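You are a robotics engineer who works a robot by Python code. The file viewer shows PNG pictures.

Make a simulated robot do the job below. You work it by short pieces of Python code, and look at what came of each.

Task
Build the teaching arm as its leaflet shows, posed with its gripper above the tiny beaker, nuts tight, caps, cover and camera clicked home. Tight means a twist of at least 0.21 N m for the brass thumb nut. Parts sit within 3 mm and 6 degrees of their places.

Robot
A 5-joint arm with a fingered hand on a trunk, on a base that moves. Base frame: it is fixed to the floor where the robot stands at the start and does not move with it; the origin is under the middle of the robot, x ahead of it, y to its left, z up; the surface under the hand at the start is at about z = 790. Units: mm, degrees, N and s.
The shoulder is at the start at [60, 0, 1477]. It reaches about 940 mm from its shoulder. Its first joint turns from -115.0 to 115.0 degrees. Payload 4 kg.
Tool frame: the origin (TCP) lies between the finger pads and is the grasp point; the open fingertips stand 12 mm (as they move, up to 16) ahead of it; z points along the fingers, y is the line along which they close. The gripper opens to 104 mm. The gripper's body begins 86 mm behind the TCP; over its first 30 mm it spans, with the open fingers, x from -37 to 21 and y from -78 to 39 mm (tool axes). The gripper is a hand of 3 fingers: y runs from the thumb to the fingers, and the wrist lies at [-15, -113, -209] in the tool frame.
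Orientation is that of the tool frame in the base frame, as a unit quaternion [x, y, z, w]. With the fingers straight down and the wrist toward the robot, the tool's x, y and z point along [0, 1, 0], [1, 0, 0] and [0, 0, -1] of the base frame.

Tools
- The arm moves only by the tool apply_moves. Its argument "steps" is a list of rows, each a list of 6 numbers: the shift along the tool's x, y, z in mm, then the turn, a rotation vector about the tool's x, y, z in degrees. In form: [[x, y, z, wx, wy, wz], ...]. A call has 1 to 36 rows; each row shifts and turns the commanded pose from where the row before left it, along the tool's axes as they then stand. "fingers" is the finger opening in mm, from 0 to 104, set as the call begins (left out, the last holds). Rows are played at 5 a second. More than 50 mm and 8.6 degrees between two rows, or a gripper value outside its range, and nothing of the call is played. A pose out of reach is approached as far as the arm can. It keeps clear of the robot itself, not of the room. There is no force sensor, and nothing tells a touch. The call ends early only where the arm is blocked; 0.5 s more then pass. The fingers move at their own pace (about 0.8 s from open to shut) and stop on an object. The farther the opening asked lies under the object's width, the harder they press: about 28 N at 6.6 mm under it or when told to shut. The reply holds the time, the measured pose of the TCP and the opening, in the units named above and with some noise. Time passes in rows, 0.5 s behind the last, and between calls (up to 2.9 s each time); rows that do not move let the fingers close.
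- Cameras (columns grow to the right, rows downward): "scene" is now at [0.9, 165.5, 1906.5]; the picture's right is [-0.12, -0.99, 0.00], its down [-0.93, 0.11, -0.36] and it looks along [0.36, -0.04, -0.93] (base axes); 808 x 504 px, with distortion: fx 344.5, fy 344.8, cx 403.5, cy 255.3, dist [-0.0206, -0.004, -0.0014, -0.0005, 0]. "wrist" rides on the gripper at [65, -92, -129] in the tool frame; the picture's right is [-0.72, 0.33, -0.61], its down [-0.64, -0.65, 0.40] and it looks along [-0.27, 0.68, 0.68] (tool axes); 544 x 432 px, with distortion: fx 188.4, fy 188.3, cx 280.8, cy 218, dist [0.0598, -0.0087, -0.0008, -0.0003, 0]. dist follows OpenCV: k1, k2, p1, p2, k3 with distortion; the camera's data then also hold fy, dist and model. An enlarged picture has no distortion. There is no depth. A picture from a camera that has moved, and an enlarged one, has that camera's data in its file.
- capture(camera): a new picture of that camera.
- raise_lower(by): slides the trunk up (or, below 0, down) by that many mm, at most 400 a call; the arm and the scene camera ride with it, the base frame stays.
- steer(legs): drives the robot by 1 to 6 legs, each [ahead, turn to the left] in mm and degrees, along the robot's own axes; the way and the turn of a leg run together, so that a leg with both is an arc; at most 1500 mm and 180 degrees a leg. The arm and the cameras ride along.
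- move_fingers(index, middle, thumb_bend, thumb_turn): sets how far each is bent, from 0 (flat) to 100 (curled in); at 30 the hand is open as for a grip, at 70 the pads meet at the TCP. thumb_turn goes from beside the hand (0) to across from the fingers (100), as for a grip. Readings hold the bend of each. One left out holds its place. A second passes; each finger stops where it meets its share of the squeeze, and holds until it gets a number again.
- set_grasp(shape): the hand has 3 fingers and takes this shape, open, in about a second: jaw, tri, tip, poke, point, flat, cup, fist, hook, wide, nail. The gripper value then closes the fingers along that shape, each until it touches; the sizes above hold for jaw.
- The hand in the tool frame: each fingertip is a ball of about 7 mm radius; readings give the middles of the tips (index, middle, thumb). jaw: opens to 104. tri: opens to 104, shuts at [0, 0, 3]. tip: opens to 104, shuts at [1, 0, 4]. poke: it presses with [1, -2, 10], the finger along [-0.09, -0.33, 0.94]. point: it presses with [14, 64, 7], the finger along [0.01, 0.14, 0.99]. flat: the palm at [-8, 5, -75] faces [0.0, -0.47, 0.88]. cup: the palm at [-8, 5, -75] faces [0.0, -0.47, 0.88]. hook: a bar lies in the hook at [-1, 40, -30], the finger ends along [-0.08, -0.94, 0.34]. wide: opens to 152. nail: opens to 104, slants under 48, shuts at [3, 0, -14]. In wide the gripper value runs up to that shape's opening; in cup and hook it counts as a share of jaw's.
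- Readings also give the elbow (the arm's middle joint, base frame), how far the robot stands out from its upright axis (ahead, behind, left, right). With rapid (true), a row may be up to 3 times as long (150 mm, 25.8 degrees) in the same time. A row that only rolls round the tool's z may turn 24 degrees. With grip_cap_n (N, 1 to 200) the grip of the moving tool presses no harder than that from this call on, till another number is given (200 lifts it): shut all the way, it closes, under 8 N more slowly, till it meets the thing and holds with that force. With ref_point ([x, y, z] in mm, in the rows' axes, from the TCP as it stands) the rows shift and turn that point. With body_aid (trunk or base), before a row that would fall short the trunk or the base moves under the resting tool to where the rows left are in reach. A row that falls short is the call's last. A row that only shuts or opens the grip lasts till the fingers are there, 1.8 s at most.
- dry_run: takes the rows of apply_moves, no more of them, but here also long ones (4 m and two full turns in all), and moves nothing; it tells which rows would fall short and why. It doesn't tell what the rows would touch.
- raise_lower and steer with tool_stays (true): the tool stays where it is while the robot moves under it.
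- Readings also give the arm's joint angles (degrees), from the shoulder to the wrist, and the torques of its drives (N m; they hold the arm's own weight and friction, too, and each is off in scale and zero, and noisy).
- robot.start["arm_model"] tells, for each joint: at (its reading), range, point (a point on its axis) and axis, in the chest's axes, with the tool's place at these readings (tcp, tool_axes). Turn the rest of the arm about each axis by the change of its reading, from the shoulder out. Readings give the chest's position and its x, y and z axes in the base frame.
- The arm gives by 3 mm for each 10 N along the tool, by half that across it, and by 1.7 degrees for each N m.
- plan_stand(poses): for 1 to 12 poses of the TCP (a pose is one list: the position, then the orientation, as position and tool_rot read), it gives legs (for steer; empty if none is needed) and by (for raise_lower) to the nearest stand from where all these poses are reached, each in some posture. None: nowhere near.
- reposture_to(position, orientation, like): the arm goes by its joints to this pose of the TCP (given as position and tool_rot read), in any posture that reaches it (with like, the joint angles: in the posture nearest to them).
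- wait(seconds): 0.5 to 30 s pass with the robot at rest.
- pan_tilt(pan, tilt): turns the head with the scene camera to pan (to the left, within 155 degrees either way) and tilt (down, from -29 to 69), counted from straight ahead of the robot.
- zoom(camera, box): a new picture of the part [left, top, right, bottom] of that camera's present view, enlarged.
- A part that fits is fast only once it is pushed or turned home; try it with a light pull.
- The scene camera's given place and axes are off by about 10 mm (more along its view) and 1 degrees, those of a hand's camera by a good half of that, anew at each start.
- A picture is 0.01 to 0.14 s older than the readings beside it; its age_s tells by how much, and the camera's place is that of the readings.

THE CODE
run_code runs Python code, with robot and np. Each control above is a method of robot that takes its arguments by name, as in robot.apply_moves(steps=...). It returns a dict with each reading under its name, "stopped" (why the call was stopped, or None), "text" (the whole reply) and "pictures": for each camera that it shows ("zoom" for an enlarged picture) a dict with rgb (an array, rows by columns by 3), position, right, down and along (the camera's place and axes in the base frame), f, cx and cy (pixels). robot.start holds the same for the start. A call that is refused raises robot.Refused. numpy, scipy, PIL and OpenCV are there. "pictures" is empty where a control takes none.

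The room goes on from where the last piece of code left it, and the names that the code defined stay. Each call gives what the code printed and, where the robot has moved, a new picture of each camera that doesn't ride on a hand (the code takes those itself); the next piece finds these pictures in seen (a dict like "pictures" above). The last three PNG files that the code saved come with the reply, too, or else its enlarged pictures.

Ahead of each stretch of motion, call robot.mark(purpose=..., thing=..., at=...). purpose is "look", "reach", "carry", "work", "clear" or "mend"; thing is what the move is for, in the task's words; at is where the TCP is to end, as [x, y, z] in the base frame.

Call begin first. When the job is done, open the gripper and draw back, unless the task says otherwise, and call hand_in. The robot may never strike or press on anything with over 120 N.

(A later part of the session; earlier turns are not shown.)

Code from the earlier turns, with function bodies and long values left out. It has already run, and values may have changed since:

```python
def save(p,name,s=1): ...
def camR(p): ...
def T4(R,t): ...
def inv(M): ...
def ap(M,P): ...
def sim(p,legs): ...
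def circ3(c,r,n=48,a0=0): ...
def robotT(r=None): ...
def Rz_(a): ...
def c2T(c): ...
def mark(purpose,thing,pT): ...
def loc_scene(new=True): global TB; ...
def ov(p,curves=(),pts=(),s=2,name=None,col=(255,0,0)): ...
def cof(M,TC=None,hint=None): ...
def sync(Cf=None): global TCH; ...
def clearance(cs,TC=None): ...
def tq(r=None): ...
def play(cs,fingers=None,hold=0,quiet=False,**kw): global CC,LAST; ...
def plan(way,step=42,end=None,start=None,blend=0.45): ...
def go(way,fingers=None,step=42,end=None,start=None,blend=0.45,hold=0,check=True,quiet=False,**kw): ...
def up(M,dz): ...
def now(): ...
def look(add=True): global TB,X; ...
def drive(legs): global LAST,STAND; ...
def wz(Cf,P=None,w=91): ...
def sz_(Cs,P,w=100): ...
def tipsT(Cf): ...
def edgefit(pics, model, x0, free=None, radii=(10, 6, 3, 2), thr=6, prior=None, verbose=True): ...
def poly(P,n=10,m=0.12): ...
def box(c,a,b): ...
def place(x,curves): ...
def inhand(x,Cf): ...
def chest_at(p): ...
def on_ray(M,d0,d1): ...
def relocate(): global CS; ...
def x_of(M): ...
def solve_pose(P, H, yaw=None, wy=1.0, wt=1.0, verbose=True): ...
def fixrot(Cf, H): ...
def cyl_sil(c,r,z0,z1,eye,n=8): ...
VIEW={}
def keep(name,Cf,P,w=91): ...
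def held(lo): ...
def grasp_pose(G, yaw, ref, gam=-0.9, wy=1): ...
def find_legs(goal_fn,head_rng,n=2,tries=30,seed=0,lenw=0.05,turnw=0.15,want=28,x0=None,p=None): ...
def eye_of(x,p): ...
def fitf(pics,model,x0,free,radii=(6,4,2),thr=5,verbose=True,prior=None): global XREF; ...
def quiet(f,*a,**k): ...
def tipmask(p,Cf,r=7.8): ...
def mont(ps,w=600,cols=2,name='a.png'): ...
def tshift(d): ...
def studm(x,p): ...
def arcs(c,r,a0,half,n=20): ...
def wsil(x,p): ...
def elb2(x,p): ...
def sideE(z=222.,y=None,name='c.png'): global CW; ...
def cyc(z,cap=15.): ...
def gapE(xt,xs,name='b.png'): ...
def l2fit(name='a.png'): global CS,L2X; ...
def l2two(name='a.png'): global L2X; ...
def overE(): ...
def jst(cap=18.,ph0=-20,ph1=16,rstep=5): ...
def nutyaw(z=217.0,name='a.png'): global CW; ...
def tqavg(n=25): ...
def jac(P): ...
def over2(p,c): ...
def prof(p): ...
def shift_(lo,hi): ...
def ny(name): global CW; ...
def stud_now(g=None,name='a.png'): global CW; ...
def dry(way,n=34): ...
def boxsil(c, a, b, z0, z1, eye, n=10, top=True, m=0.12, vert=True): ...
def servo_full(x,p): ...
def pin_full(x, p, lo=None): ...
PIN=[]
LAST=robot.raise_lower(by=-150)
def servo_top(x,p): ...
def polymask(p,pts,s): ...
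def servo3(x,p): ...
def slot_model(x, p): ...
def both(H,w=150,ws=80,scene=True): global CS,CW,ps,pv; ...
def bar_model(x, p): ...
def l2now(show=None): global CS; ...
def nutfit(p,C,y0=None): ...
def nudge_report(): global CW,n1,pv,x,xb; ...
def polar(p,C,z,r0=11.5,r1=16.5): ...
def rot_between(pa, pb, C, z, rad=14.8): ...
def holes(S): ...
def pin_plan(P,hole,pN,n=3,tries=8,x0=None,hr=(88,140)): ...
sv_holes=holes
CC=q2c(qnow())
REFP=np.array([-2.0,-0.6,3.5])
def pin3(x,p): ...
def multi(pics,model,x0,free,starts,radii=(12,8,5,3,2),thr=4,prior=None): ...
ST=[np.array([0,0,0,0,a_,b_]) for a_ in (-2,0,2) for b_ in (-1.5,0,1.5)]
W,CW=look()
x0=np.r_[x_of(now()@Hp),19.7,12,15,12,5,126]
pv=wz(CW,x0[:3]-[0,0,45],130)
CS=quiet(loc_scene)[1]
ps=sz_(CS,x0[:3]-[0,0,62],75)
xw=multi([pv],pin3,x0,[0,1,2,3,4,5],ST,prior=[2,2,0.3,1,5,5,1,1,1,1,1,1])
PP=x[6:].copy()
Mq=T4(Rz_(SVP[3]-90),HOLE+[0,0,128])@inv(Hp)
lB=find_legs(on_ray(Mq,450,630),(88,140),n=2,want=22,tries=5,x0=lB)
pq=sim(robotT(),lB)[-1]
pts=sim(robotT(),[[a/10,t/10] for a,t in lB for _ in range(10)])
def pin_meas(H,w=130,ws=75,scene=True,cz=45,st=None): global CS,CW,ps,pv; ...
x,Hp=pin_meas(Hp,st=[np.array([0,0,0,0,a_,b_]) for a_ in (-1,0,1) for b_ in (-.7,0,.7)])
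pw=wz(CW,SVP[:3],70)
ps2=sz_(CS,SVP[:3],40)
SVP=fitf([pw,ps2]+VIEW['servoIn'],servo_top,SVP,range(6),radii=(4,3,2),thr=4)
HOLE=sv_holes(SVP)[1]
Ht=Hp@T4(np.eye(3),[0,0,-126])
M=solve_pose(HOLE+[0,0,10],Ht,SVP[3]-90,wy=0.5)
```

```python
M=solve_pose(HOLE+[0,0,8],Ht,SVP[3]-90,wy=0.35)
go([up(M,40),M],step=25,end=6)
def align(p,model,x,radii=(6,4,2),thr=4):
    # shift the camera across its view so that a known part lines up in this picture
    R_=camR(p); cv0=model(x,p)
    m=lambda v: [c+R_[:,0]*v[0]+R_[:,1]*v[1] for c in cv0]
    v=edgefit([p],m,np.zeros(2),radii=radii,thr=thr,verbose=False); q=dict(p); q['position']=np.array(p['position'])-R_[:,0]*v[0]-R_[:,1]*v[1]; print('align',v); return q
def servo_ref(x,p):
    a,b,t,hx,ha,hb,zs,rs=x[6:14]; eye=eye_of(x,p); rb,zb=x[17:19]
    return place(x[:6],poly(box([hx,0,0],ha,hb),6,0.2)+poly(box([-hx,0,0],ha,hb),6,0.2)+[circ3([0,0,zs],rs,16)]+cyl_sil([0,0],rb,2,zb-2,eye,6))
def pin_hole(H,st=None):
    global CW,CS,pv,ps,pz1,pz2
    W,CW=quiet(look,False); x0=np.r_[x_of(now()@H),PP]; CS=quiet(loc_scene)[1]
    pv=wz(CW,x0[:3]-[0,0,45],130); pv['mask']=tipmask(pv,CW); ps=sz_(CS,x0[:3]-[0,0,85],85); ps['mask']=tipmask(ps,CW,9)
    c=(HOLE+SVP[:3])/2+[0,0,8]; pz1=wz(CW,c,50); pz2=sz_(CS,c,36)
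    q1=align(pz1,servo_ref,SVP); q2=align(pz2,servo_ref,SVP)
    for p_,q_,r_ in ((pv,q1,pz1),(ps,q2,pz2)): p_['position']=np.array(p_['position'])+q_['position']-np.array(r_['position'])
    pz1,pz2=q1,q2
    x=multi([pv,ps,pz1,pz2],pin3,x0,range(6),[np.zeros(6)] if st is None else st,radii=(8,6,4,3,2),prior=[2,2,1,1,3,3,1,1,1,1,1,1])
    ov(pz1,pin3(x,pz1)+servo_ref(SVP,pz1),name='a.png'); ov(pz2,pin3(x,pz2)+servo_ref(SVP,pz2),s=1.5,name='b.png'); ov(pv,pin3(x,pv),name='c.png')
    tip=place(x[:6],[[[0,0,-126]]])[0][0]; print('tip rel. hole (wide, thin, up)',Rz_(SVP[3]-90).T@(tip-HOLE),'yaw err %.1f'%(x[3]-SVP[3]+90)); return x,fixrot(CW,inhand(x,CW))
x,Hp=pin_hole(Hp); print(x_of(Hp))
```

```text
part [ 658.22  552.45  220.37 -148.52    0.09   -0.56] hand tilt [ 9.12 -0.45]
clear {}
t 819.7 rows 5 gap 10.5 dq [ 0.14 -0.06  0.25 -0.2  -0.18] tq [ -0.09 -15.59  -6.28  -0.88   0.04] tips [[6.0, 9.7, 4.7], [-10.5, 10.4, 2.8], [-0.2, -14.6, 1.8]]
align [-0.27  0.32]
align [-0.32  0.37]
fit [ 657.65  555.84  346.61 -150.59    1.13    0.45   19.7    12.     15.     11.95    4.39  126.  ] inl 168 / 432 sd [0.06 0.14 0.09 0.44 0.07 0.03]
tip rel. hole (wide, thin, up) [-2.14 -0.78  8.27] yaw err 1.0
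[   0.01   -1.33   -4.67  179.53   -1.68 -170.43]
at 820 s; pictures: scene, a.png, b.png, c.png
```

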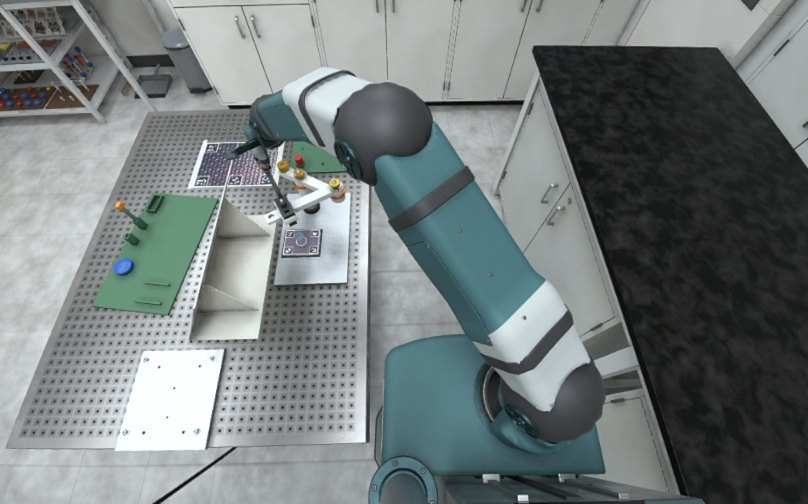

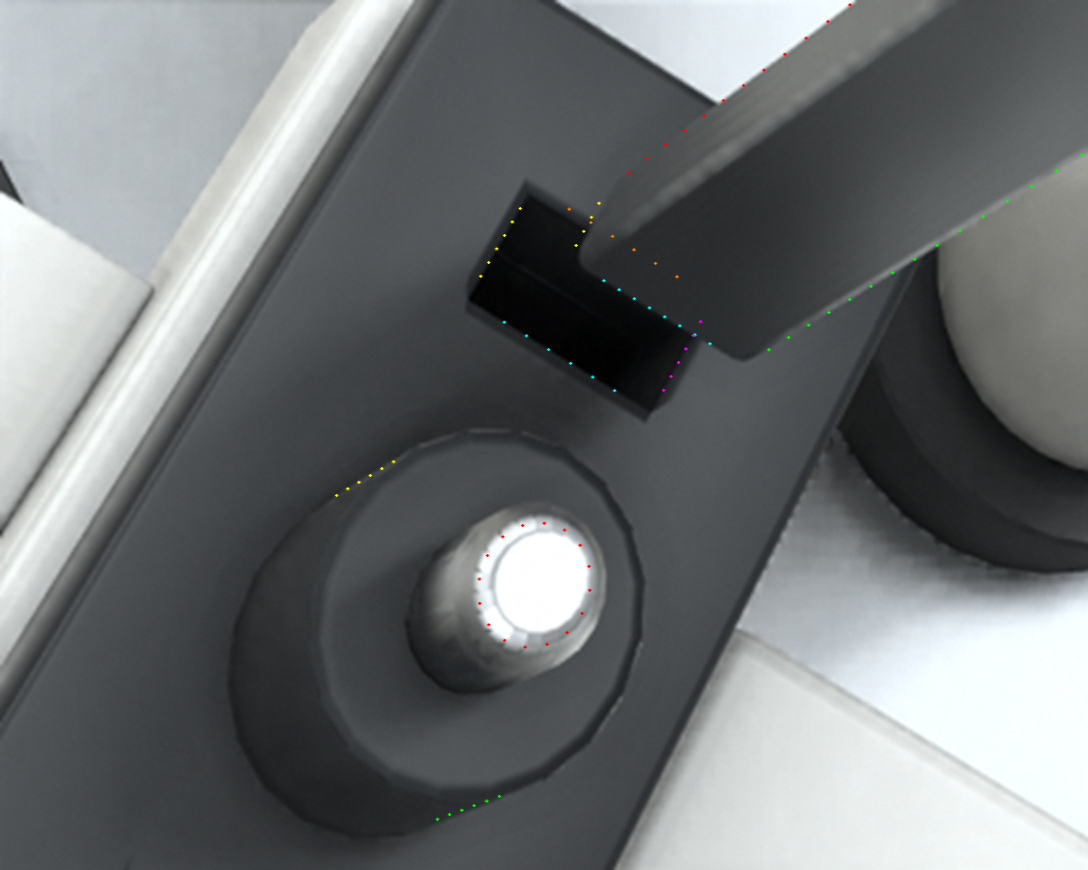

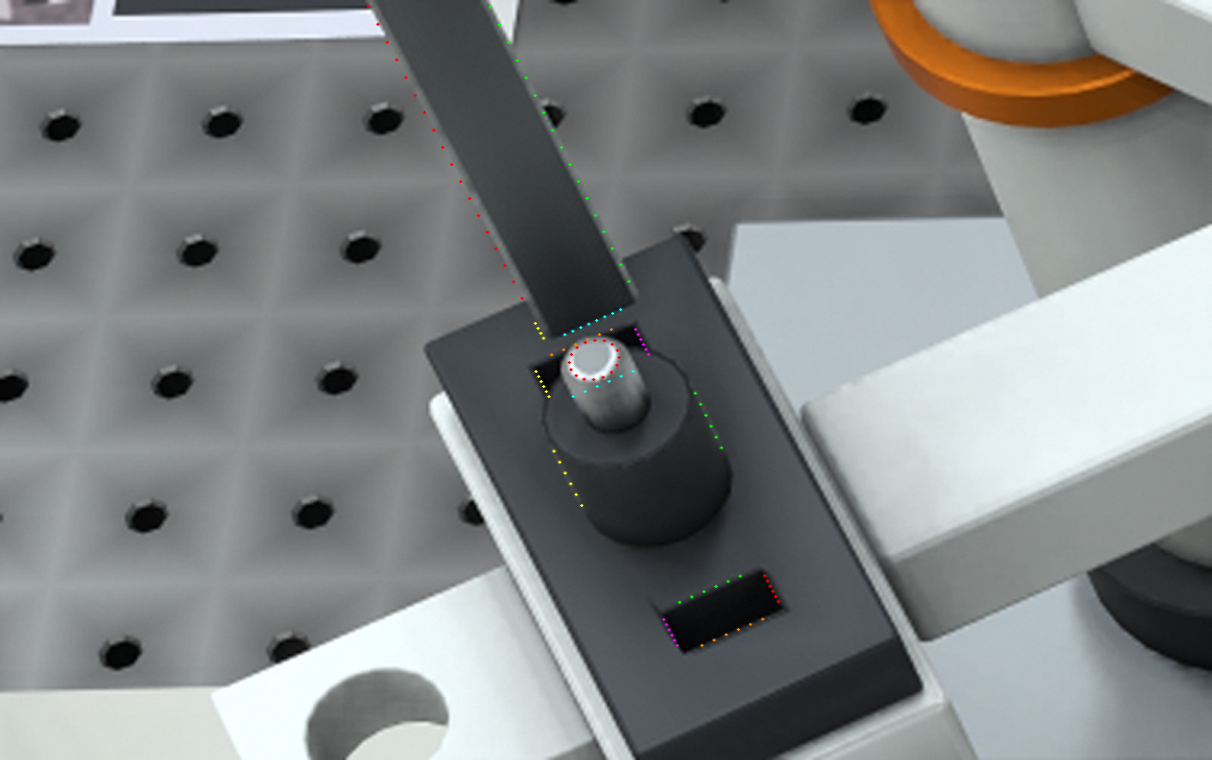

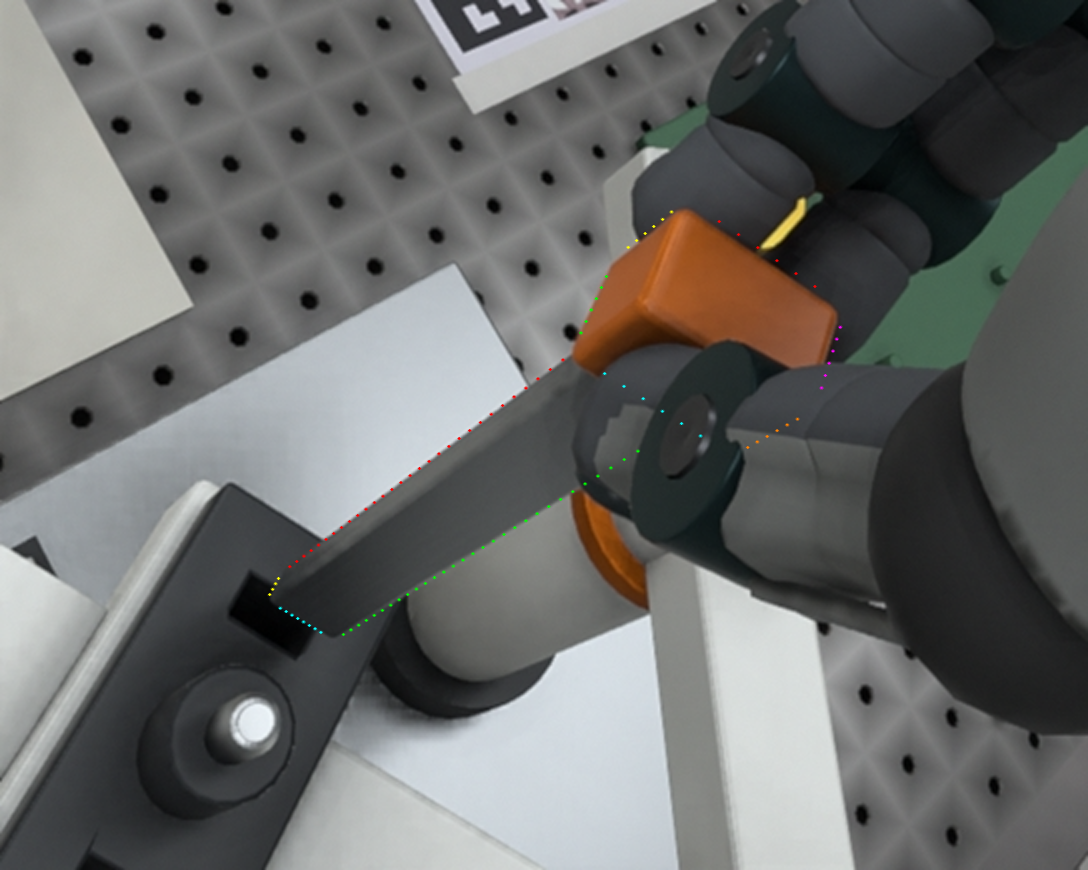

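```python
Ht=Hp@T4(np.eye(3),[0,0,-126]); M=solve_pose(HOLE+[0,0,2.2],Ht,SVP[3]-90,wy=0.25)
go([M],step=4,quiet=True,hold=1); print(LAST['fingertips'],LAST['finger_gap'])
x,Hp=pin_hole(Hp)
```

```text
part [ 658.22  552.45  214.57 -150.83    0.01   -0.07] hand tilt [ 9.65 -1.57]
[[5.5, 8.9, 4.0], [-10.0, 8.6, 2.8], [-0.2, -14.6, 1.8]] 10.4
align [-0.28  0.39]
align [-0.37  0.37]
fit [ 658.63  550.79  339.88 -154.7     0.25    0.67   19.7    12.     15.     11.95    4.39  126.  ] inl 172 / 432 sd [0.07 0.17 0.2  0.55 0.1  0.03]
tip rel. hole (wide, thin, up) [-1.    2.27  1.53] yaw err -3.1
at 821 s; pictures: scene, a.png, b.png, c.png
```

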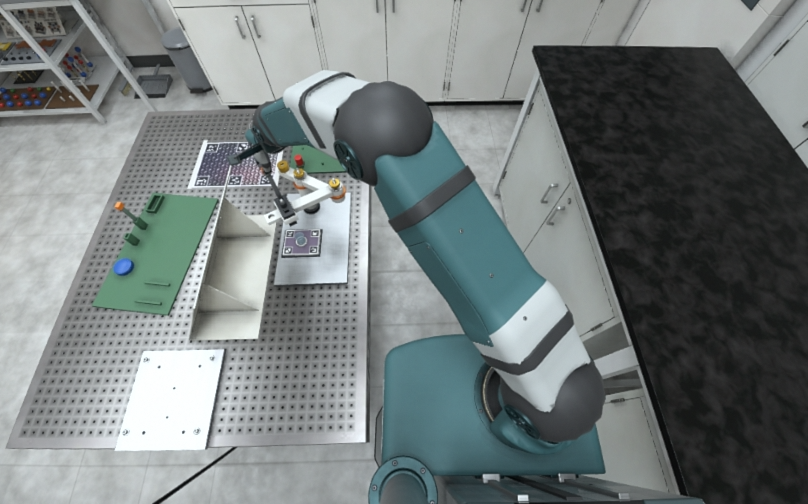

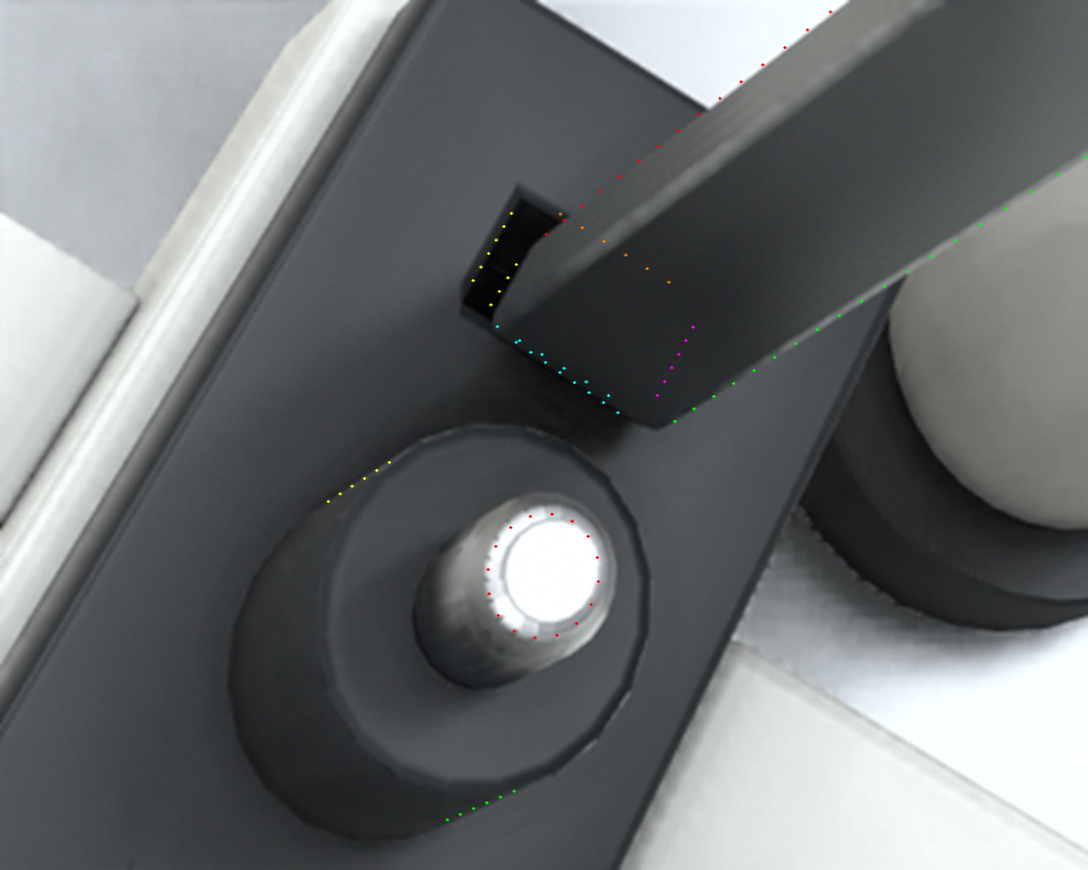

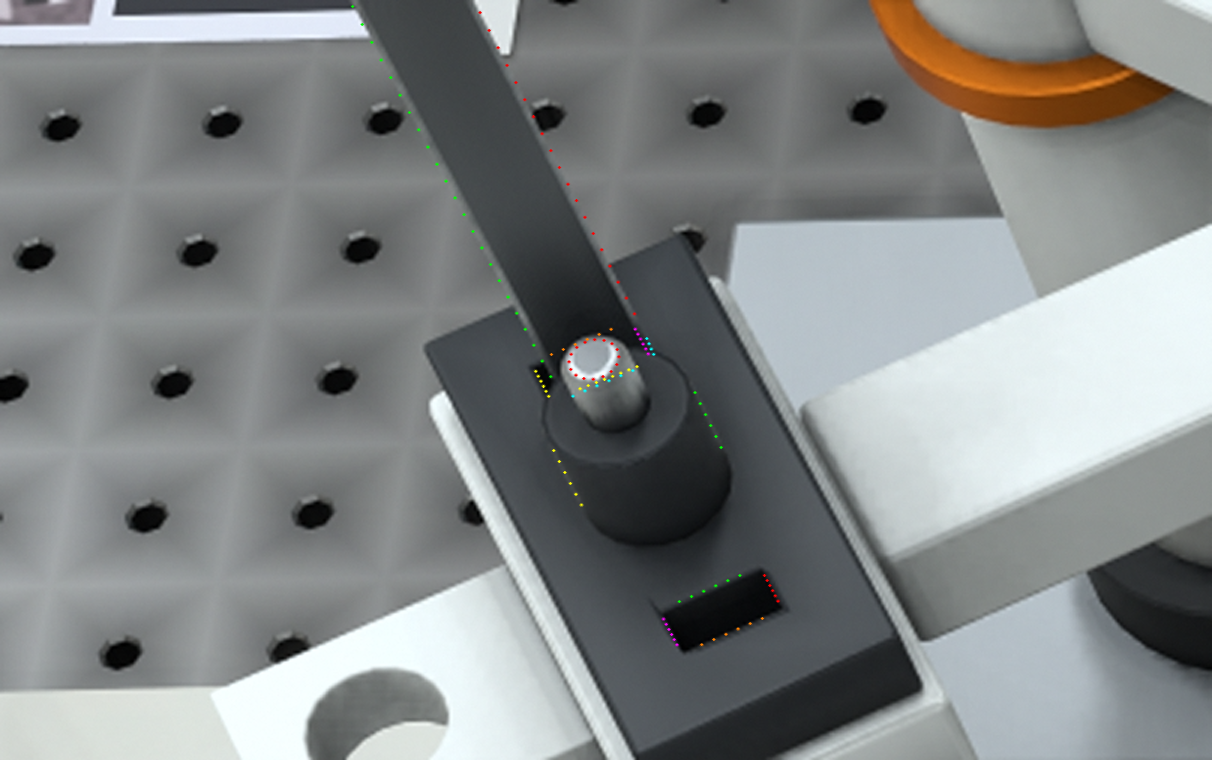

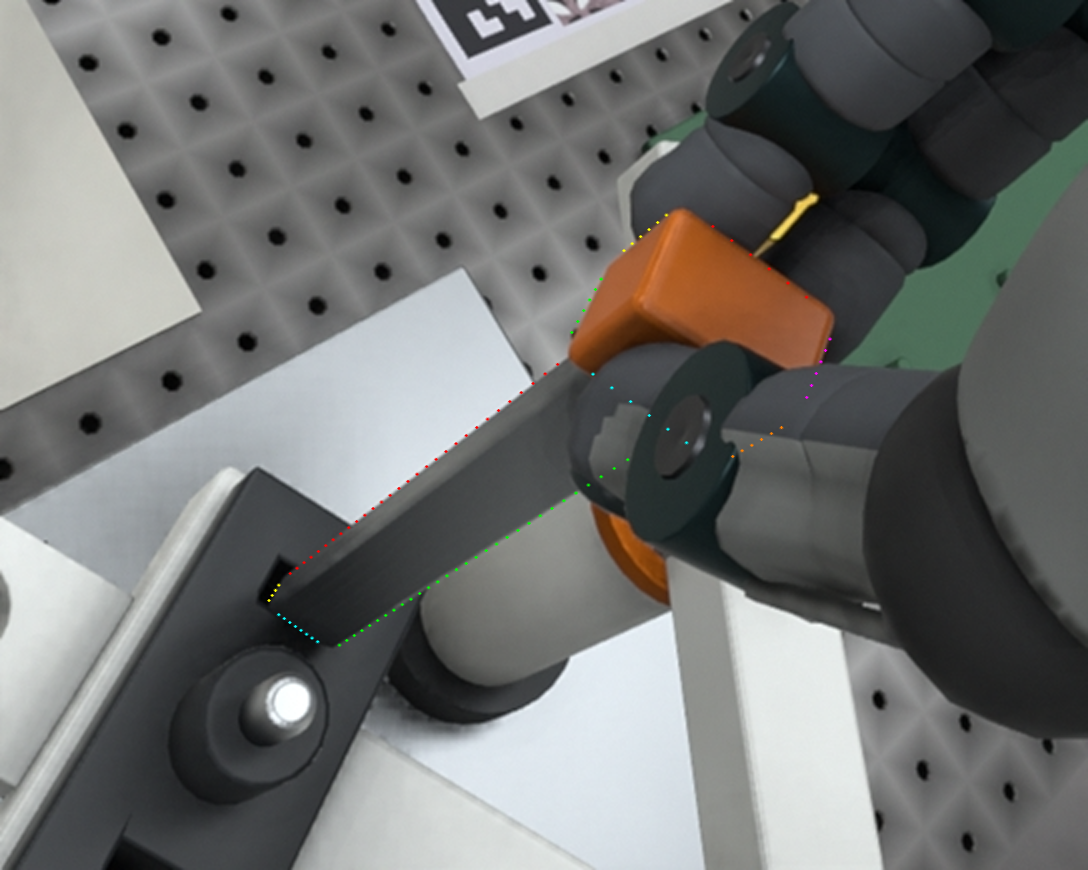

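```python
tip=place(x[:6],[[[0,0,-126]]])[0][0]; dd=HOLE-tip; dd[2]=0
play([CC]+[cof(tshift(dd+[0,0,z_])) for z_ in (0,-0.5,-2.5,-5)],quiet=True); print(LAST['fingertips'],LAST['finger_gap'],tq())
x,Hp=pin_hole(Hp)
```

```text
[[5.5, 8.9, 4.0], [-10.0, 8.6, 2.8], [-0.2, -14.6, 1.8]] 10.4 [ -0.01 -15.54  -6.29  -0.86   0.09]
align [-0.27  0.26]
align [-0.3   0.26]
fit [ 656.42  552.49  331.81 -149.66    0.32    0.75   19.7    12.     15.     11.95    4.39  126.  ] inl 163 / 432 sd [0.07 0.17 0.14 0.43 0.09 0.04]
tip rel. hole (wide, thin, up) [-0.11 -0.26 -6.54] yaw err 1.9
at 822 s; pictures: scene, a.png, b.png, c.png
```

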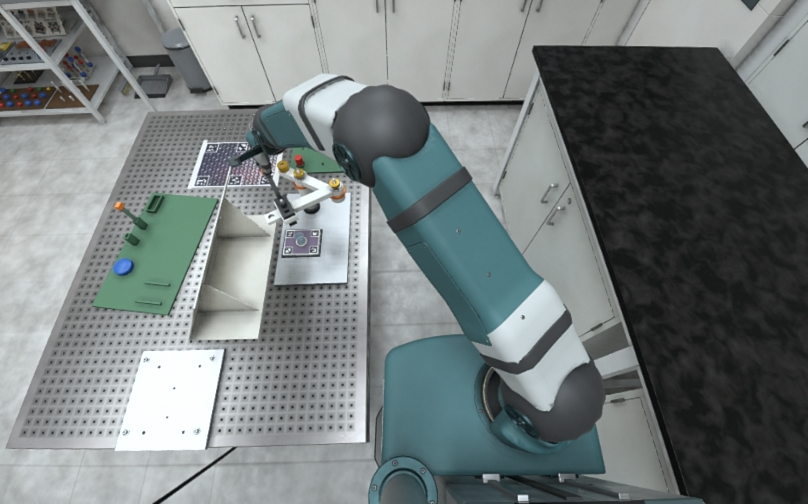

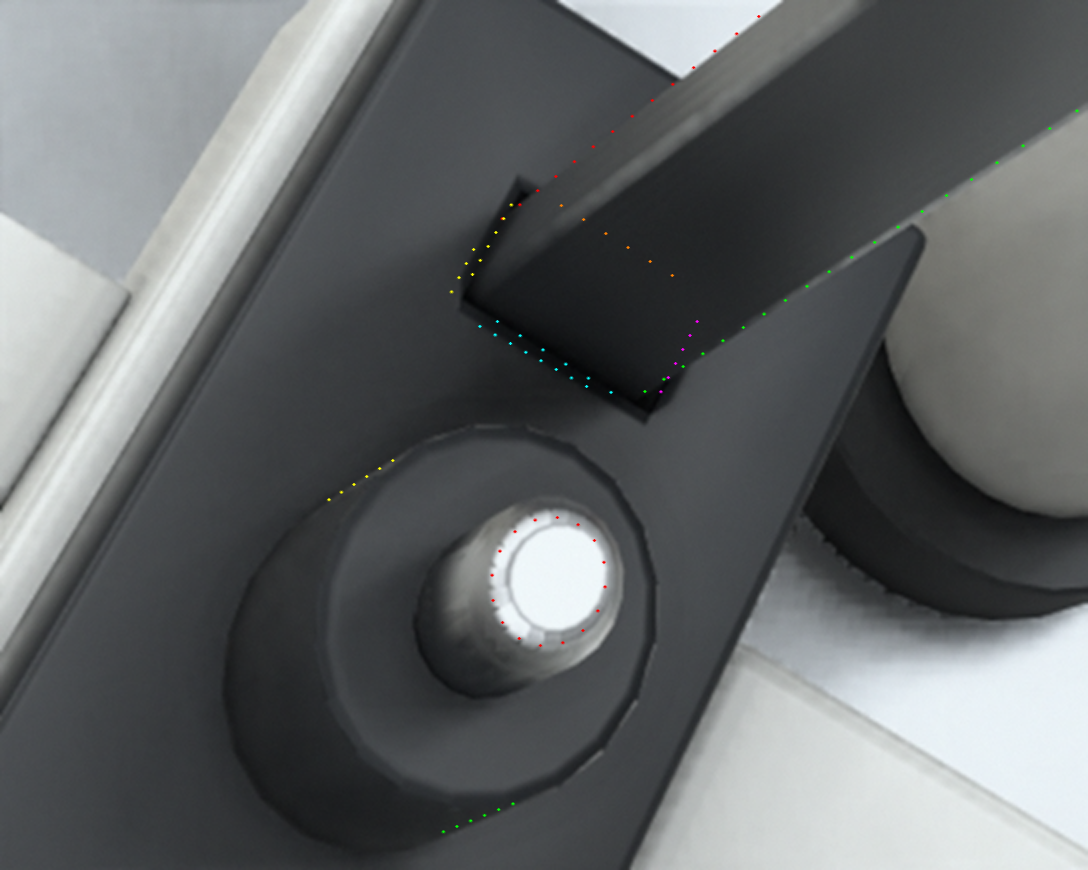

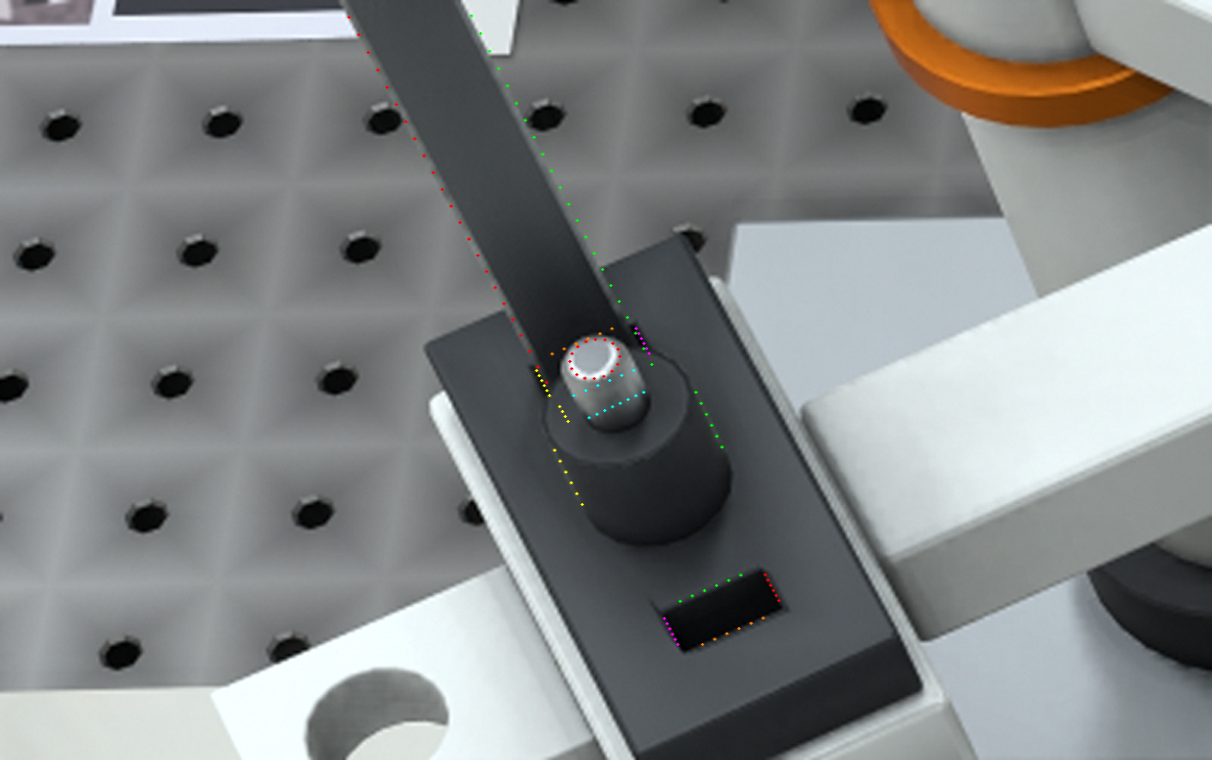

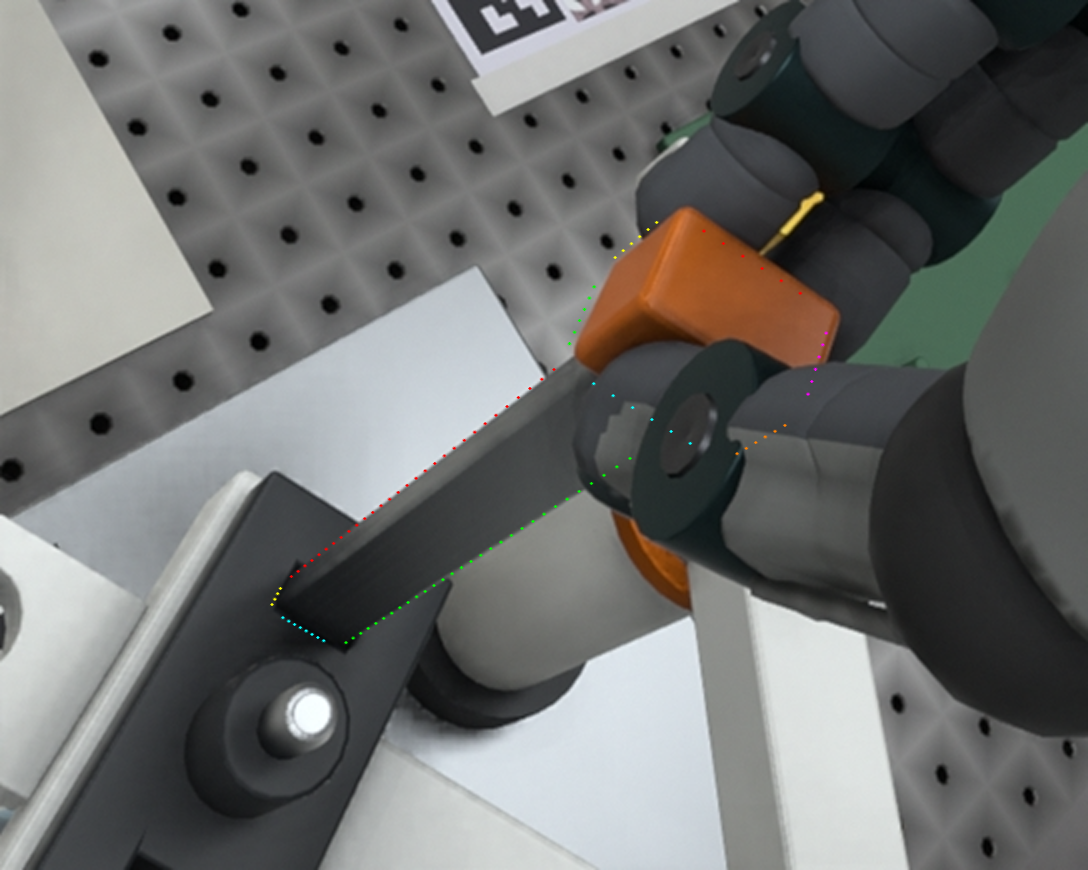

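```python
tp=tipsT(CW); print(tp); mid_=(tp[:2].mean(0)+tp[2])/2; dz=249.3-tp[2,2]
t0=tq().copy(); mark('carry','finger pin 1',now()[:3,3]+[0,0,dz])
go([tshift([0.6,-0.1,-20]),tshift([0.9,-0.2,dz])],step=14,start=6,end=6,quiet=True,check=False)
J=jac(now()[:3,3]); print('force',np.linalg.lstsq(J[:3,:3],(tq()-t0)[:3],rcond=None)[0],LAST['fingertips'],LAST['finger_gap'])
W,CW=quiet(look,False); print(tipsT(CW)); pv=wz(CW,HOLE+[0,0,25],120); save(pv,'a.png',2); CS=quiet(loc_scene)[1]; save(sz_(CS,HOLE+[0,0,-20],90),'b.png',1.5)
```

```text
[[645.62 558.76 326.74]
 [659.33 565.98 325.41]
 [662.18 541.02 327.45]]
force [ 1.38 -1.62  0.42] [[5.5, 8.9, 4.0], [-9.7, 9.9, 3.1], [-0.2, -13.7, 2.8]] 9.3
[[647.87 557.97 249.42]
 [660.65 566.16 247.88]
 [663.83 540.95 249.14]]
at 824 s; pictures: scene, a.png, b.png
```

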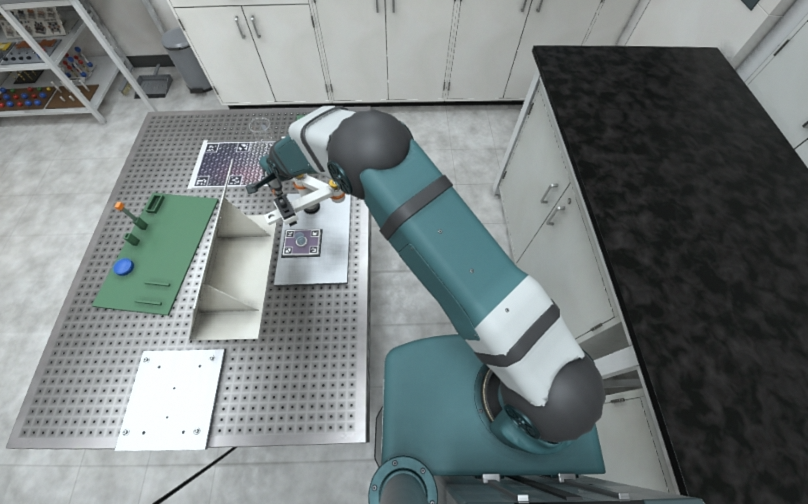

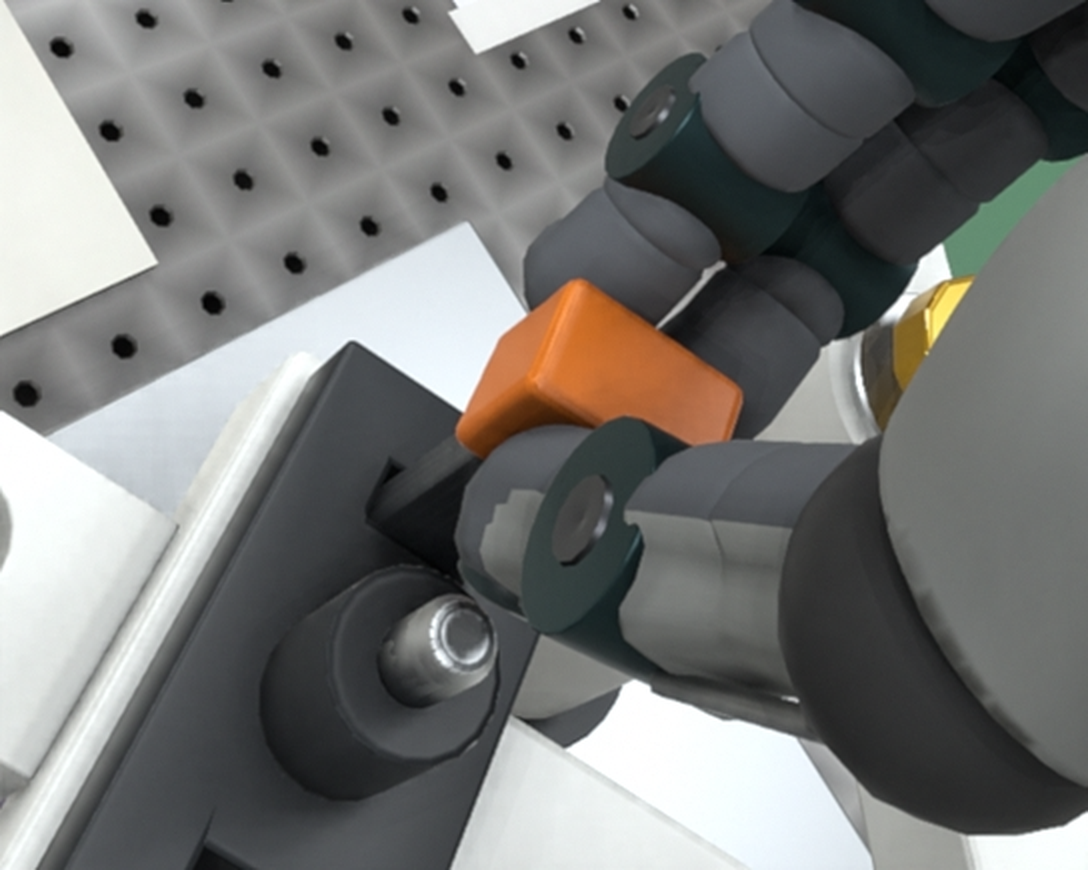

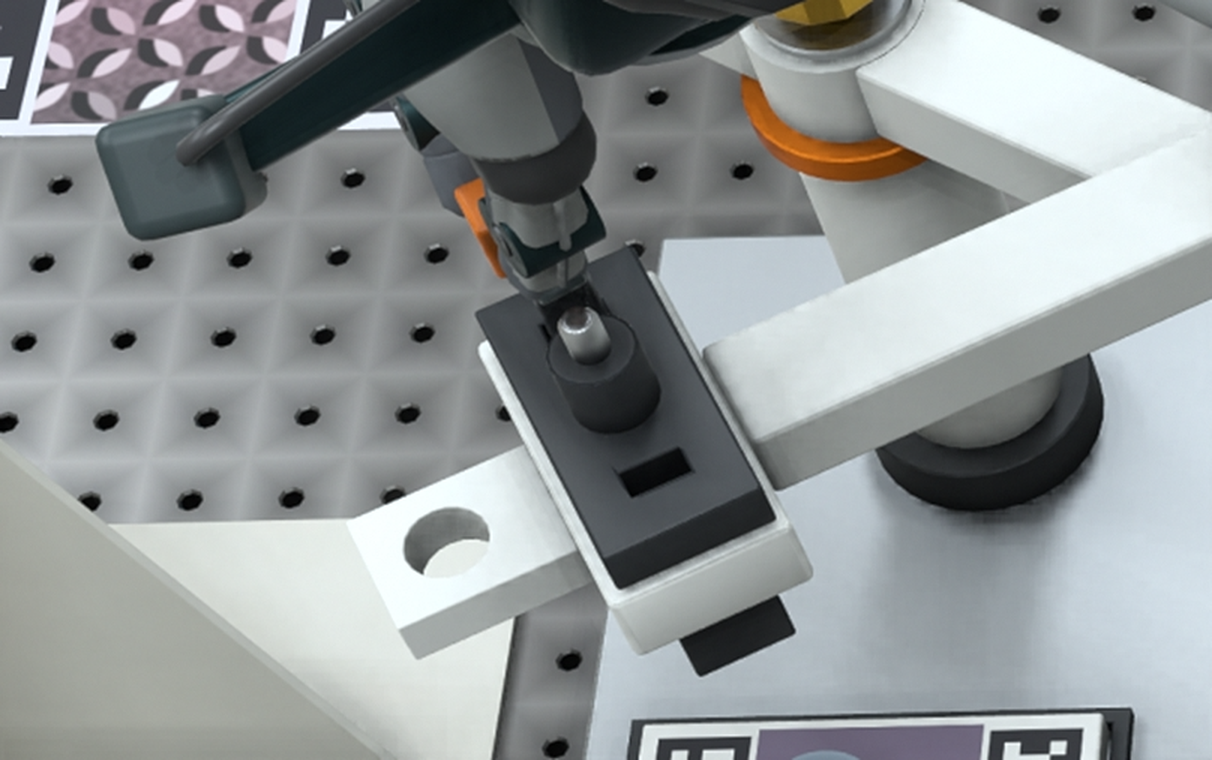

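```python
mark('clear','finger pin 1',now()[:3,3]+[0,0,65])
play([CC,CC]+[cof(tshift([0,0,z_])) for z_ in (6,25,50,65)],fingers=30)
W,CW=quiet(look); CS=quiet(loc_scene)[1]; x0=np.r_[HOLE+[0,0,15],SVP[3]-90,0,0,PP]
head=lambda x,p: place(x[:6],boxsil([0,0],x[6],x[7],-x[8],0,eye_of(x,p),n=8,m=0.2))
pv=wz(CW,HOLE+[0,0,5],80); pv['mask']=tipmask(pv,CW); ps=sz_(CS,HOLE+[0,0,-20],70)
x=fitf([pv,ps],head,x0,range(4),radii=(10,6,4,2),thr=4); ov(pv,head(x,pv),name='a.png'); ov(ps,head(x,ps),s=1.5,name='b.png'); print(x[:3]-HOLE)
lN=find_legs(lambda sh,h:[max(0,sh[0]-872),max(0,640-sh[1])],(154,165),n=2,want=23,tries=8,x0=[[400,0],[330,70]]); pN=sim(robotT(),lN)[-1]
pin_plan(PIN[1],sv_holes(SVP)[0],pN,n=3,x0=[[-400,-68],[-300,0],[-20,40]],tries=4);
```

```text
t 826.3 rows 5 gap 29.3 dq [ 0.05 -0.37  0.56 -0.1  -0.44] tq [ -0.28 -15.13  -6.    -0.66   0.05] tips [[5.5, 22.1, 4.3], [-10.5, 21.9, 4.7], [-0.1, -22.7, 3.7]]
fit [ 658.    551.25  228.6  -152.38    0.      0.     19.7    12.     15.     11.95    4.39  126.  ] inl 67 / 96 sd [0.04 0.08 0.13 0.41]
[-0.22 -1.21 16.23]
legs [[315.7, 3.7], [420.3, 62.5]] ({'leg': 21, 'column': 36, 'bench': 55}, array([926.01, 613.57, 153.95])) miss [0.1  0.08]
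lean 6.9 pick c [  26.7   613.78 -200.63  141.57   11.11] reach 646
legs [[-308.0, -48.9], [-353.1, -23.2], [-139.7, 48.7]] ({'leg': 21, 'column': 44, 'bench': 21}, array([1175.1 ,  -97.05,  130.61])) miss [-0.29  0.  ]
place c [ -3.29 607.92   4.4  141.57  11.14]
at 826 s; pictures: scene, a.png, b.png
```

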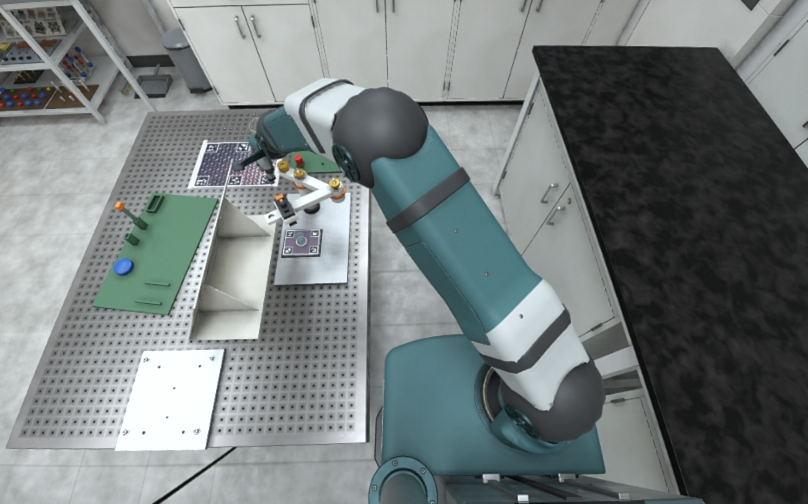

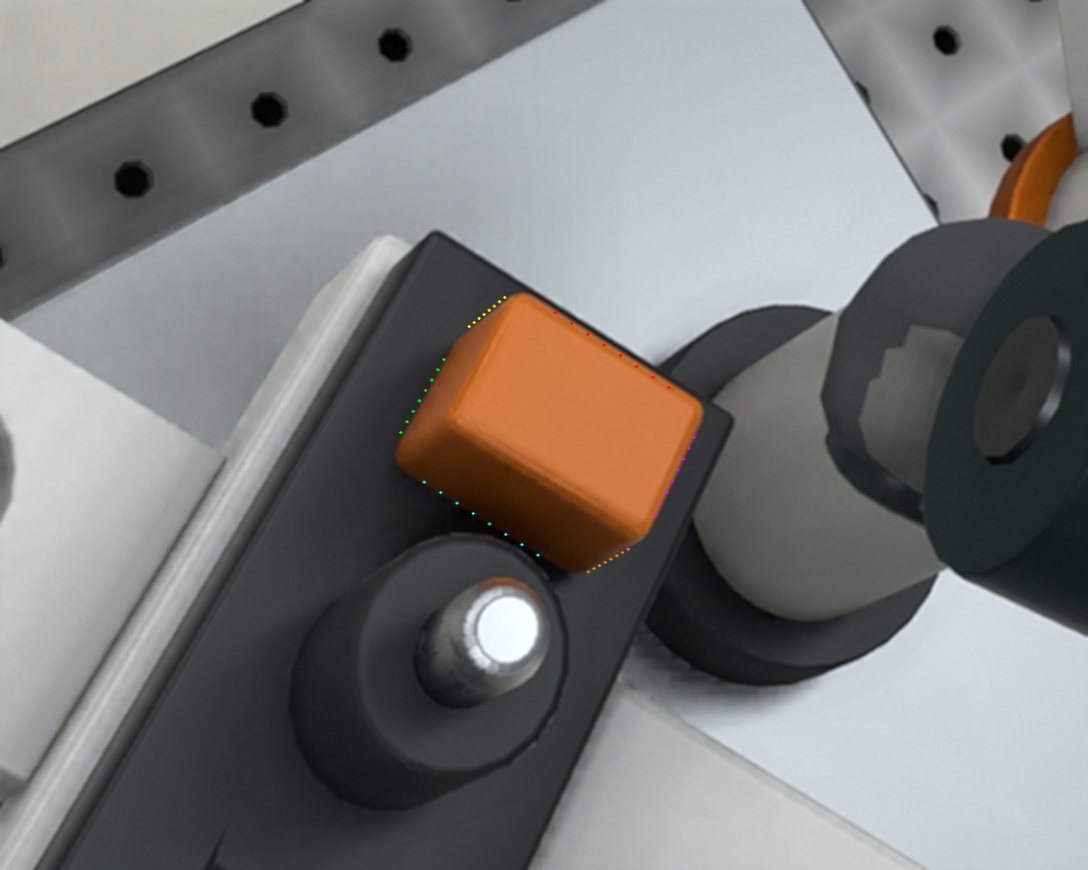

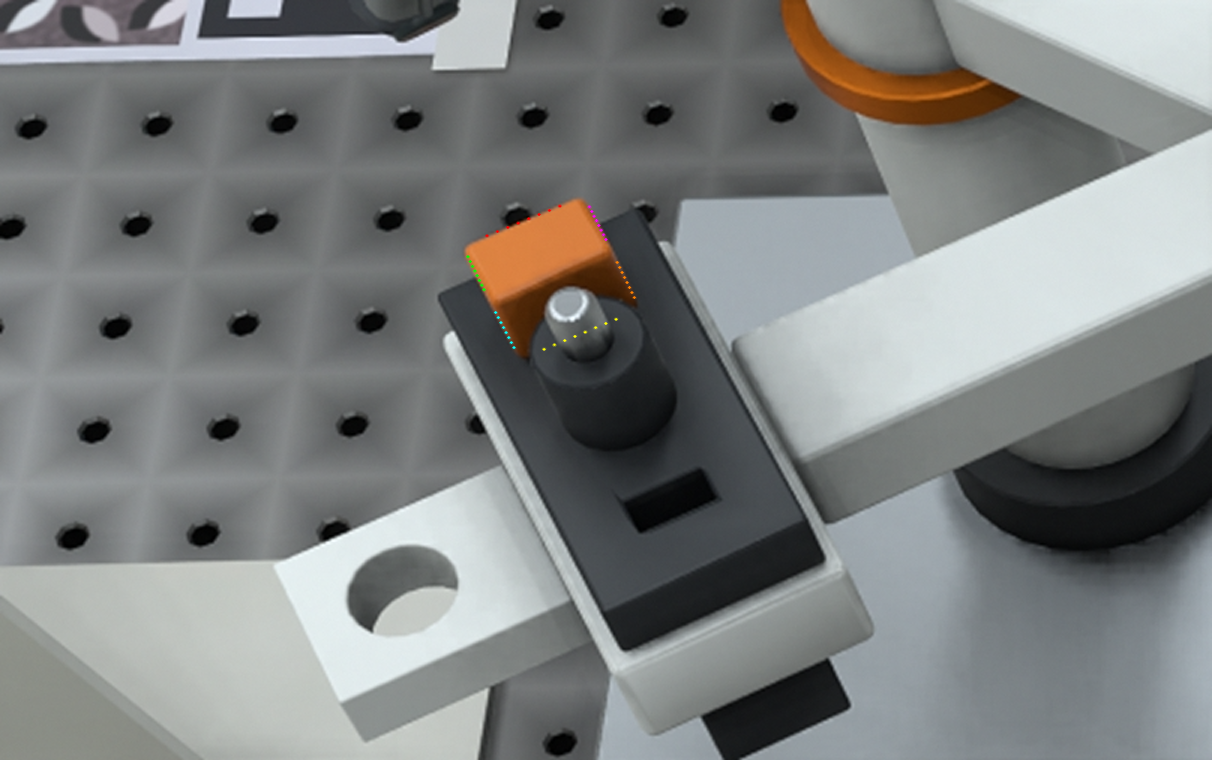

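```python
P=PIN[1].copy(); P[3:6]=[-98.1,0,0]; P[2]=134.4; Gp=np.r_[P[:2],P[2]-7]
mark('reach','finger pin 2',Gp)
drive(lN); quiet(relocate); print(robotT(),now()[:3,3])
Mh=grasp_pose(Gp+[0,0,32],172.0,REFP); ch=cof(Mh); mid=ch+[3,-4,95,0,0]
print(CC,ch,(TCH@c2T(mid))[:3,3]); cs=plan([mid,ch],step=48,end=16); print(clearance(cs),len(cs))
```

```text
t 831.7 None {'cut short': 'leg 2'} [925.79 608.89 154.64]
robot [925.07 610.26 154.6 ] res [[ 0.02  0.04  0.02  0.29 -0.45  0.45]
 [ 0.09  0.12 -0.02 -0.23  0.06  0.02]]
[925.07 610.26 154.6 ] [190.43 398.11 319.15]
lean 6.5
[ 42.75 595.52 -18.06 140.41  15.24] [  25.82  614.56 -170.33  141.62   10.57] [143.68 571.29 258.11]
{'pins': (68, 'palm')} 8
at 832 s; pictures: scene, 4193_zoom.png, 4194_zoom.png, 4195_zoom.png
```

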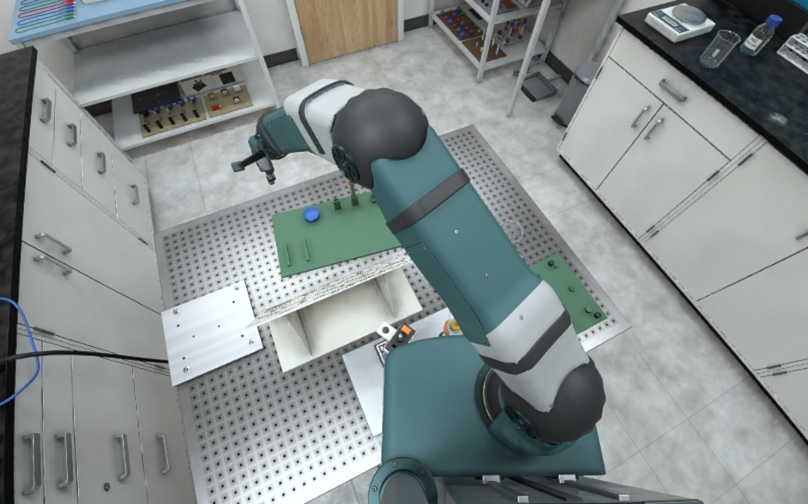

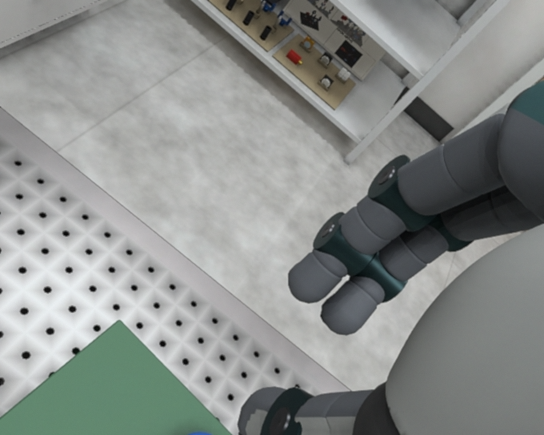

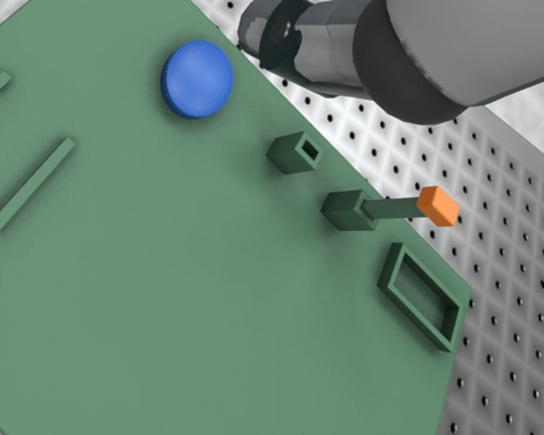

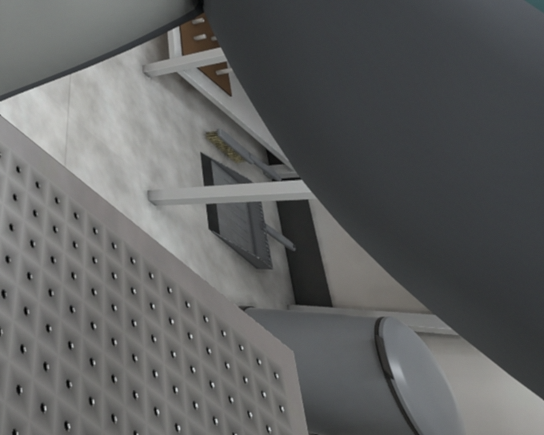

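```python
print(LAST['text'][:900])
W,CW=quiet(look,False); keep('cover',CW,[124.2,462,18],60)
go([mid,ch],step=48,end=16)
W,CW=look(); pv=wz(CW,P[:3]-[0,0,25],120); pv['mask']=tipmask(pv,CW)
x0=P.copy(); x0[6:11]=[19.7,12,15,12,4.4]
xp=fitf([pv,VIEW['pins'][1]]+VIEW['pinsS'],pin_full,x0,range(6),radii=(6,4,2),prior=[5,5,5,5,3,3,3,3,3,2,1,1]); ov(pv,pin_full(xp,pv),name='a.png')
```

```text
clock: 831.7
position: [280.8, -100.4, 1108.8]
tool_rot: [-0.703, 0.706, -0.049, -0.066]
finger_gap: 29.3
shape: jaw
bend: [59.0, 59.0, 59.0, 100.0]
fingertips: [[5.5, 22.1, 4.3], [-10.5, 21.9, 4.7], [-0.1, -22.7, 3.7]]
joint angles: [-42.7, 52.9, 0.0, 75.8, 0.0, 12.0, 14.8]
joint torques: [0.07, -14.95, -0.23, -6.16, -0.08, -0.74, 0.08]
elbow: [691.4, 8.9, 1504.9]
trunk travel left (down, up): [-840.0, 150.0]
robot x, y, heading: [1033.7, 33.9, 148.7]
stands out: [635.0, 286.0, 540.0, 326.0]
chest position: [1032.0, 34.0, 1327.0]
chest axes: [[-0.8549, 0.5188, 0.0001], [-0.5188, -0.8549, -0.0002], [0.0, -0.0002, 1.0]]
head pan, tilt: [-0.1, 62.0]
cut short: leg 2
clear {'pins': (68, 'palm')}
t 833.5 rows 7 gap 29.3 dq [ 0.22 -0.13  0.07  0.14 -0.57] tq [ -0.1  -16.    -6.08  -0.65   0.07] tips [[5.5, 22.1, 4.3], [-10.5, 21.9, 4.7], [-0.1, -22.7, 3.7]]
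grid 195 of 231 rms mm 0.18
shift [ 0.58 -1.1 ] score 1.65 cam moved by [ 0.5  -1.07 -0.01] [-0.    0.02 -0.02] span [  0.  279.4] [ 228.6 1143. ]
sync shift [-0.06  1.45  0.14] rot [ 0.48 -0.09  0.36]
fit [137.74 611.15 134.38 -98.31  -0.27   0.01  19.7   12.    15.    12.     4.4   78.  ] inl 252 / 272 sd [0.09 0.03 0.1  0.27 0.12 0.04]
at 833 s; pictures: scene, a.png
```

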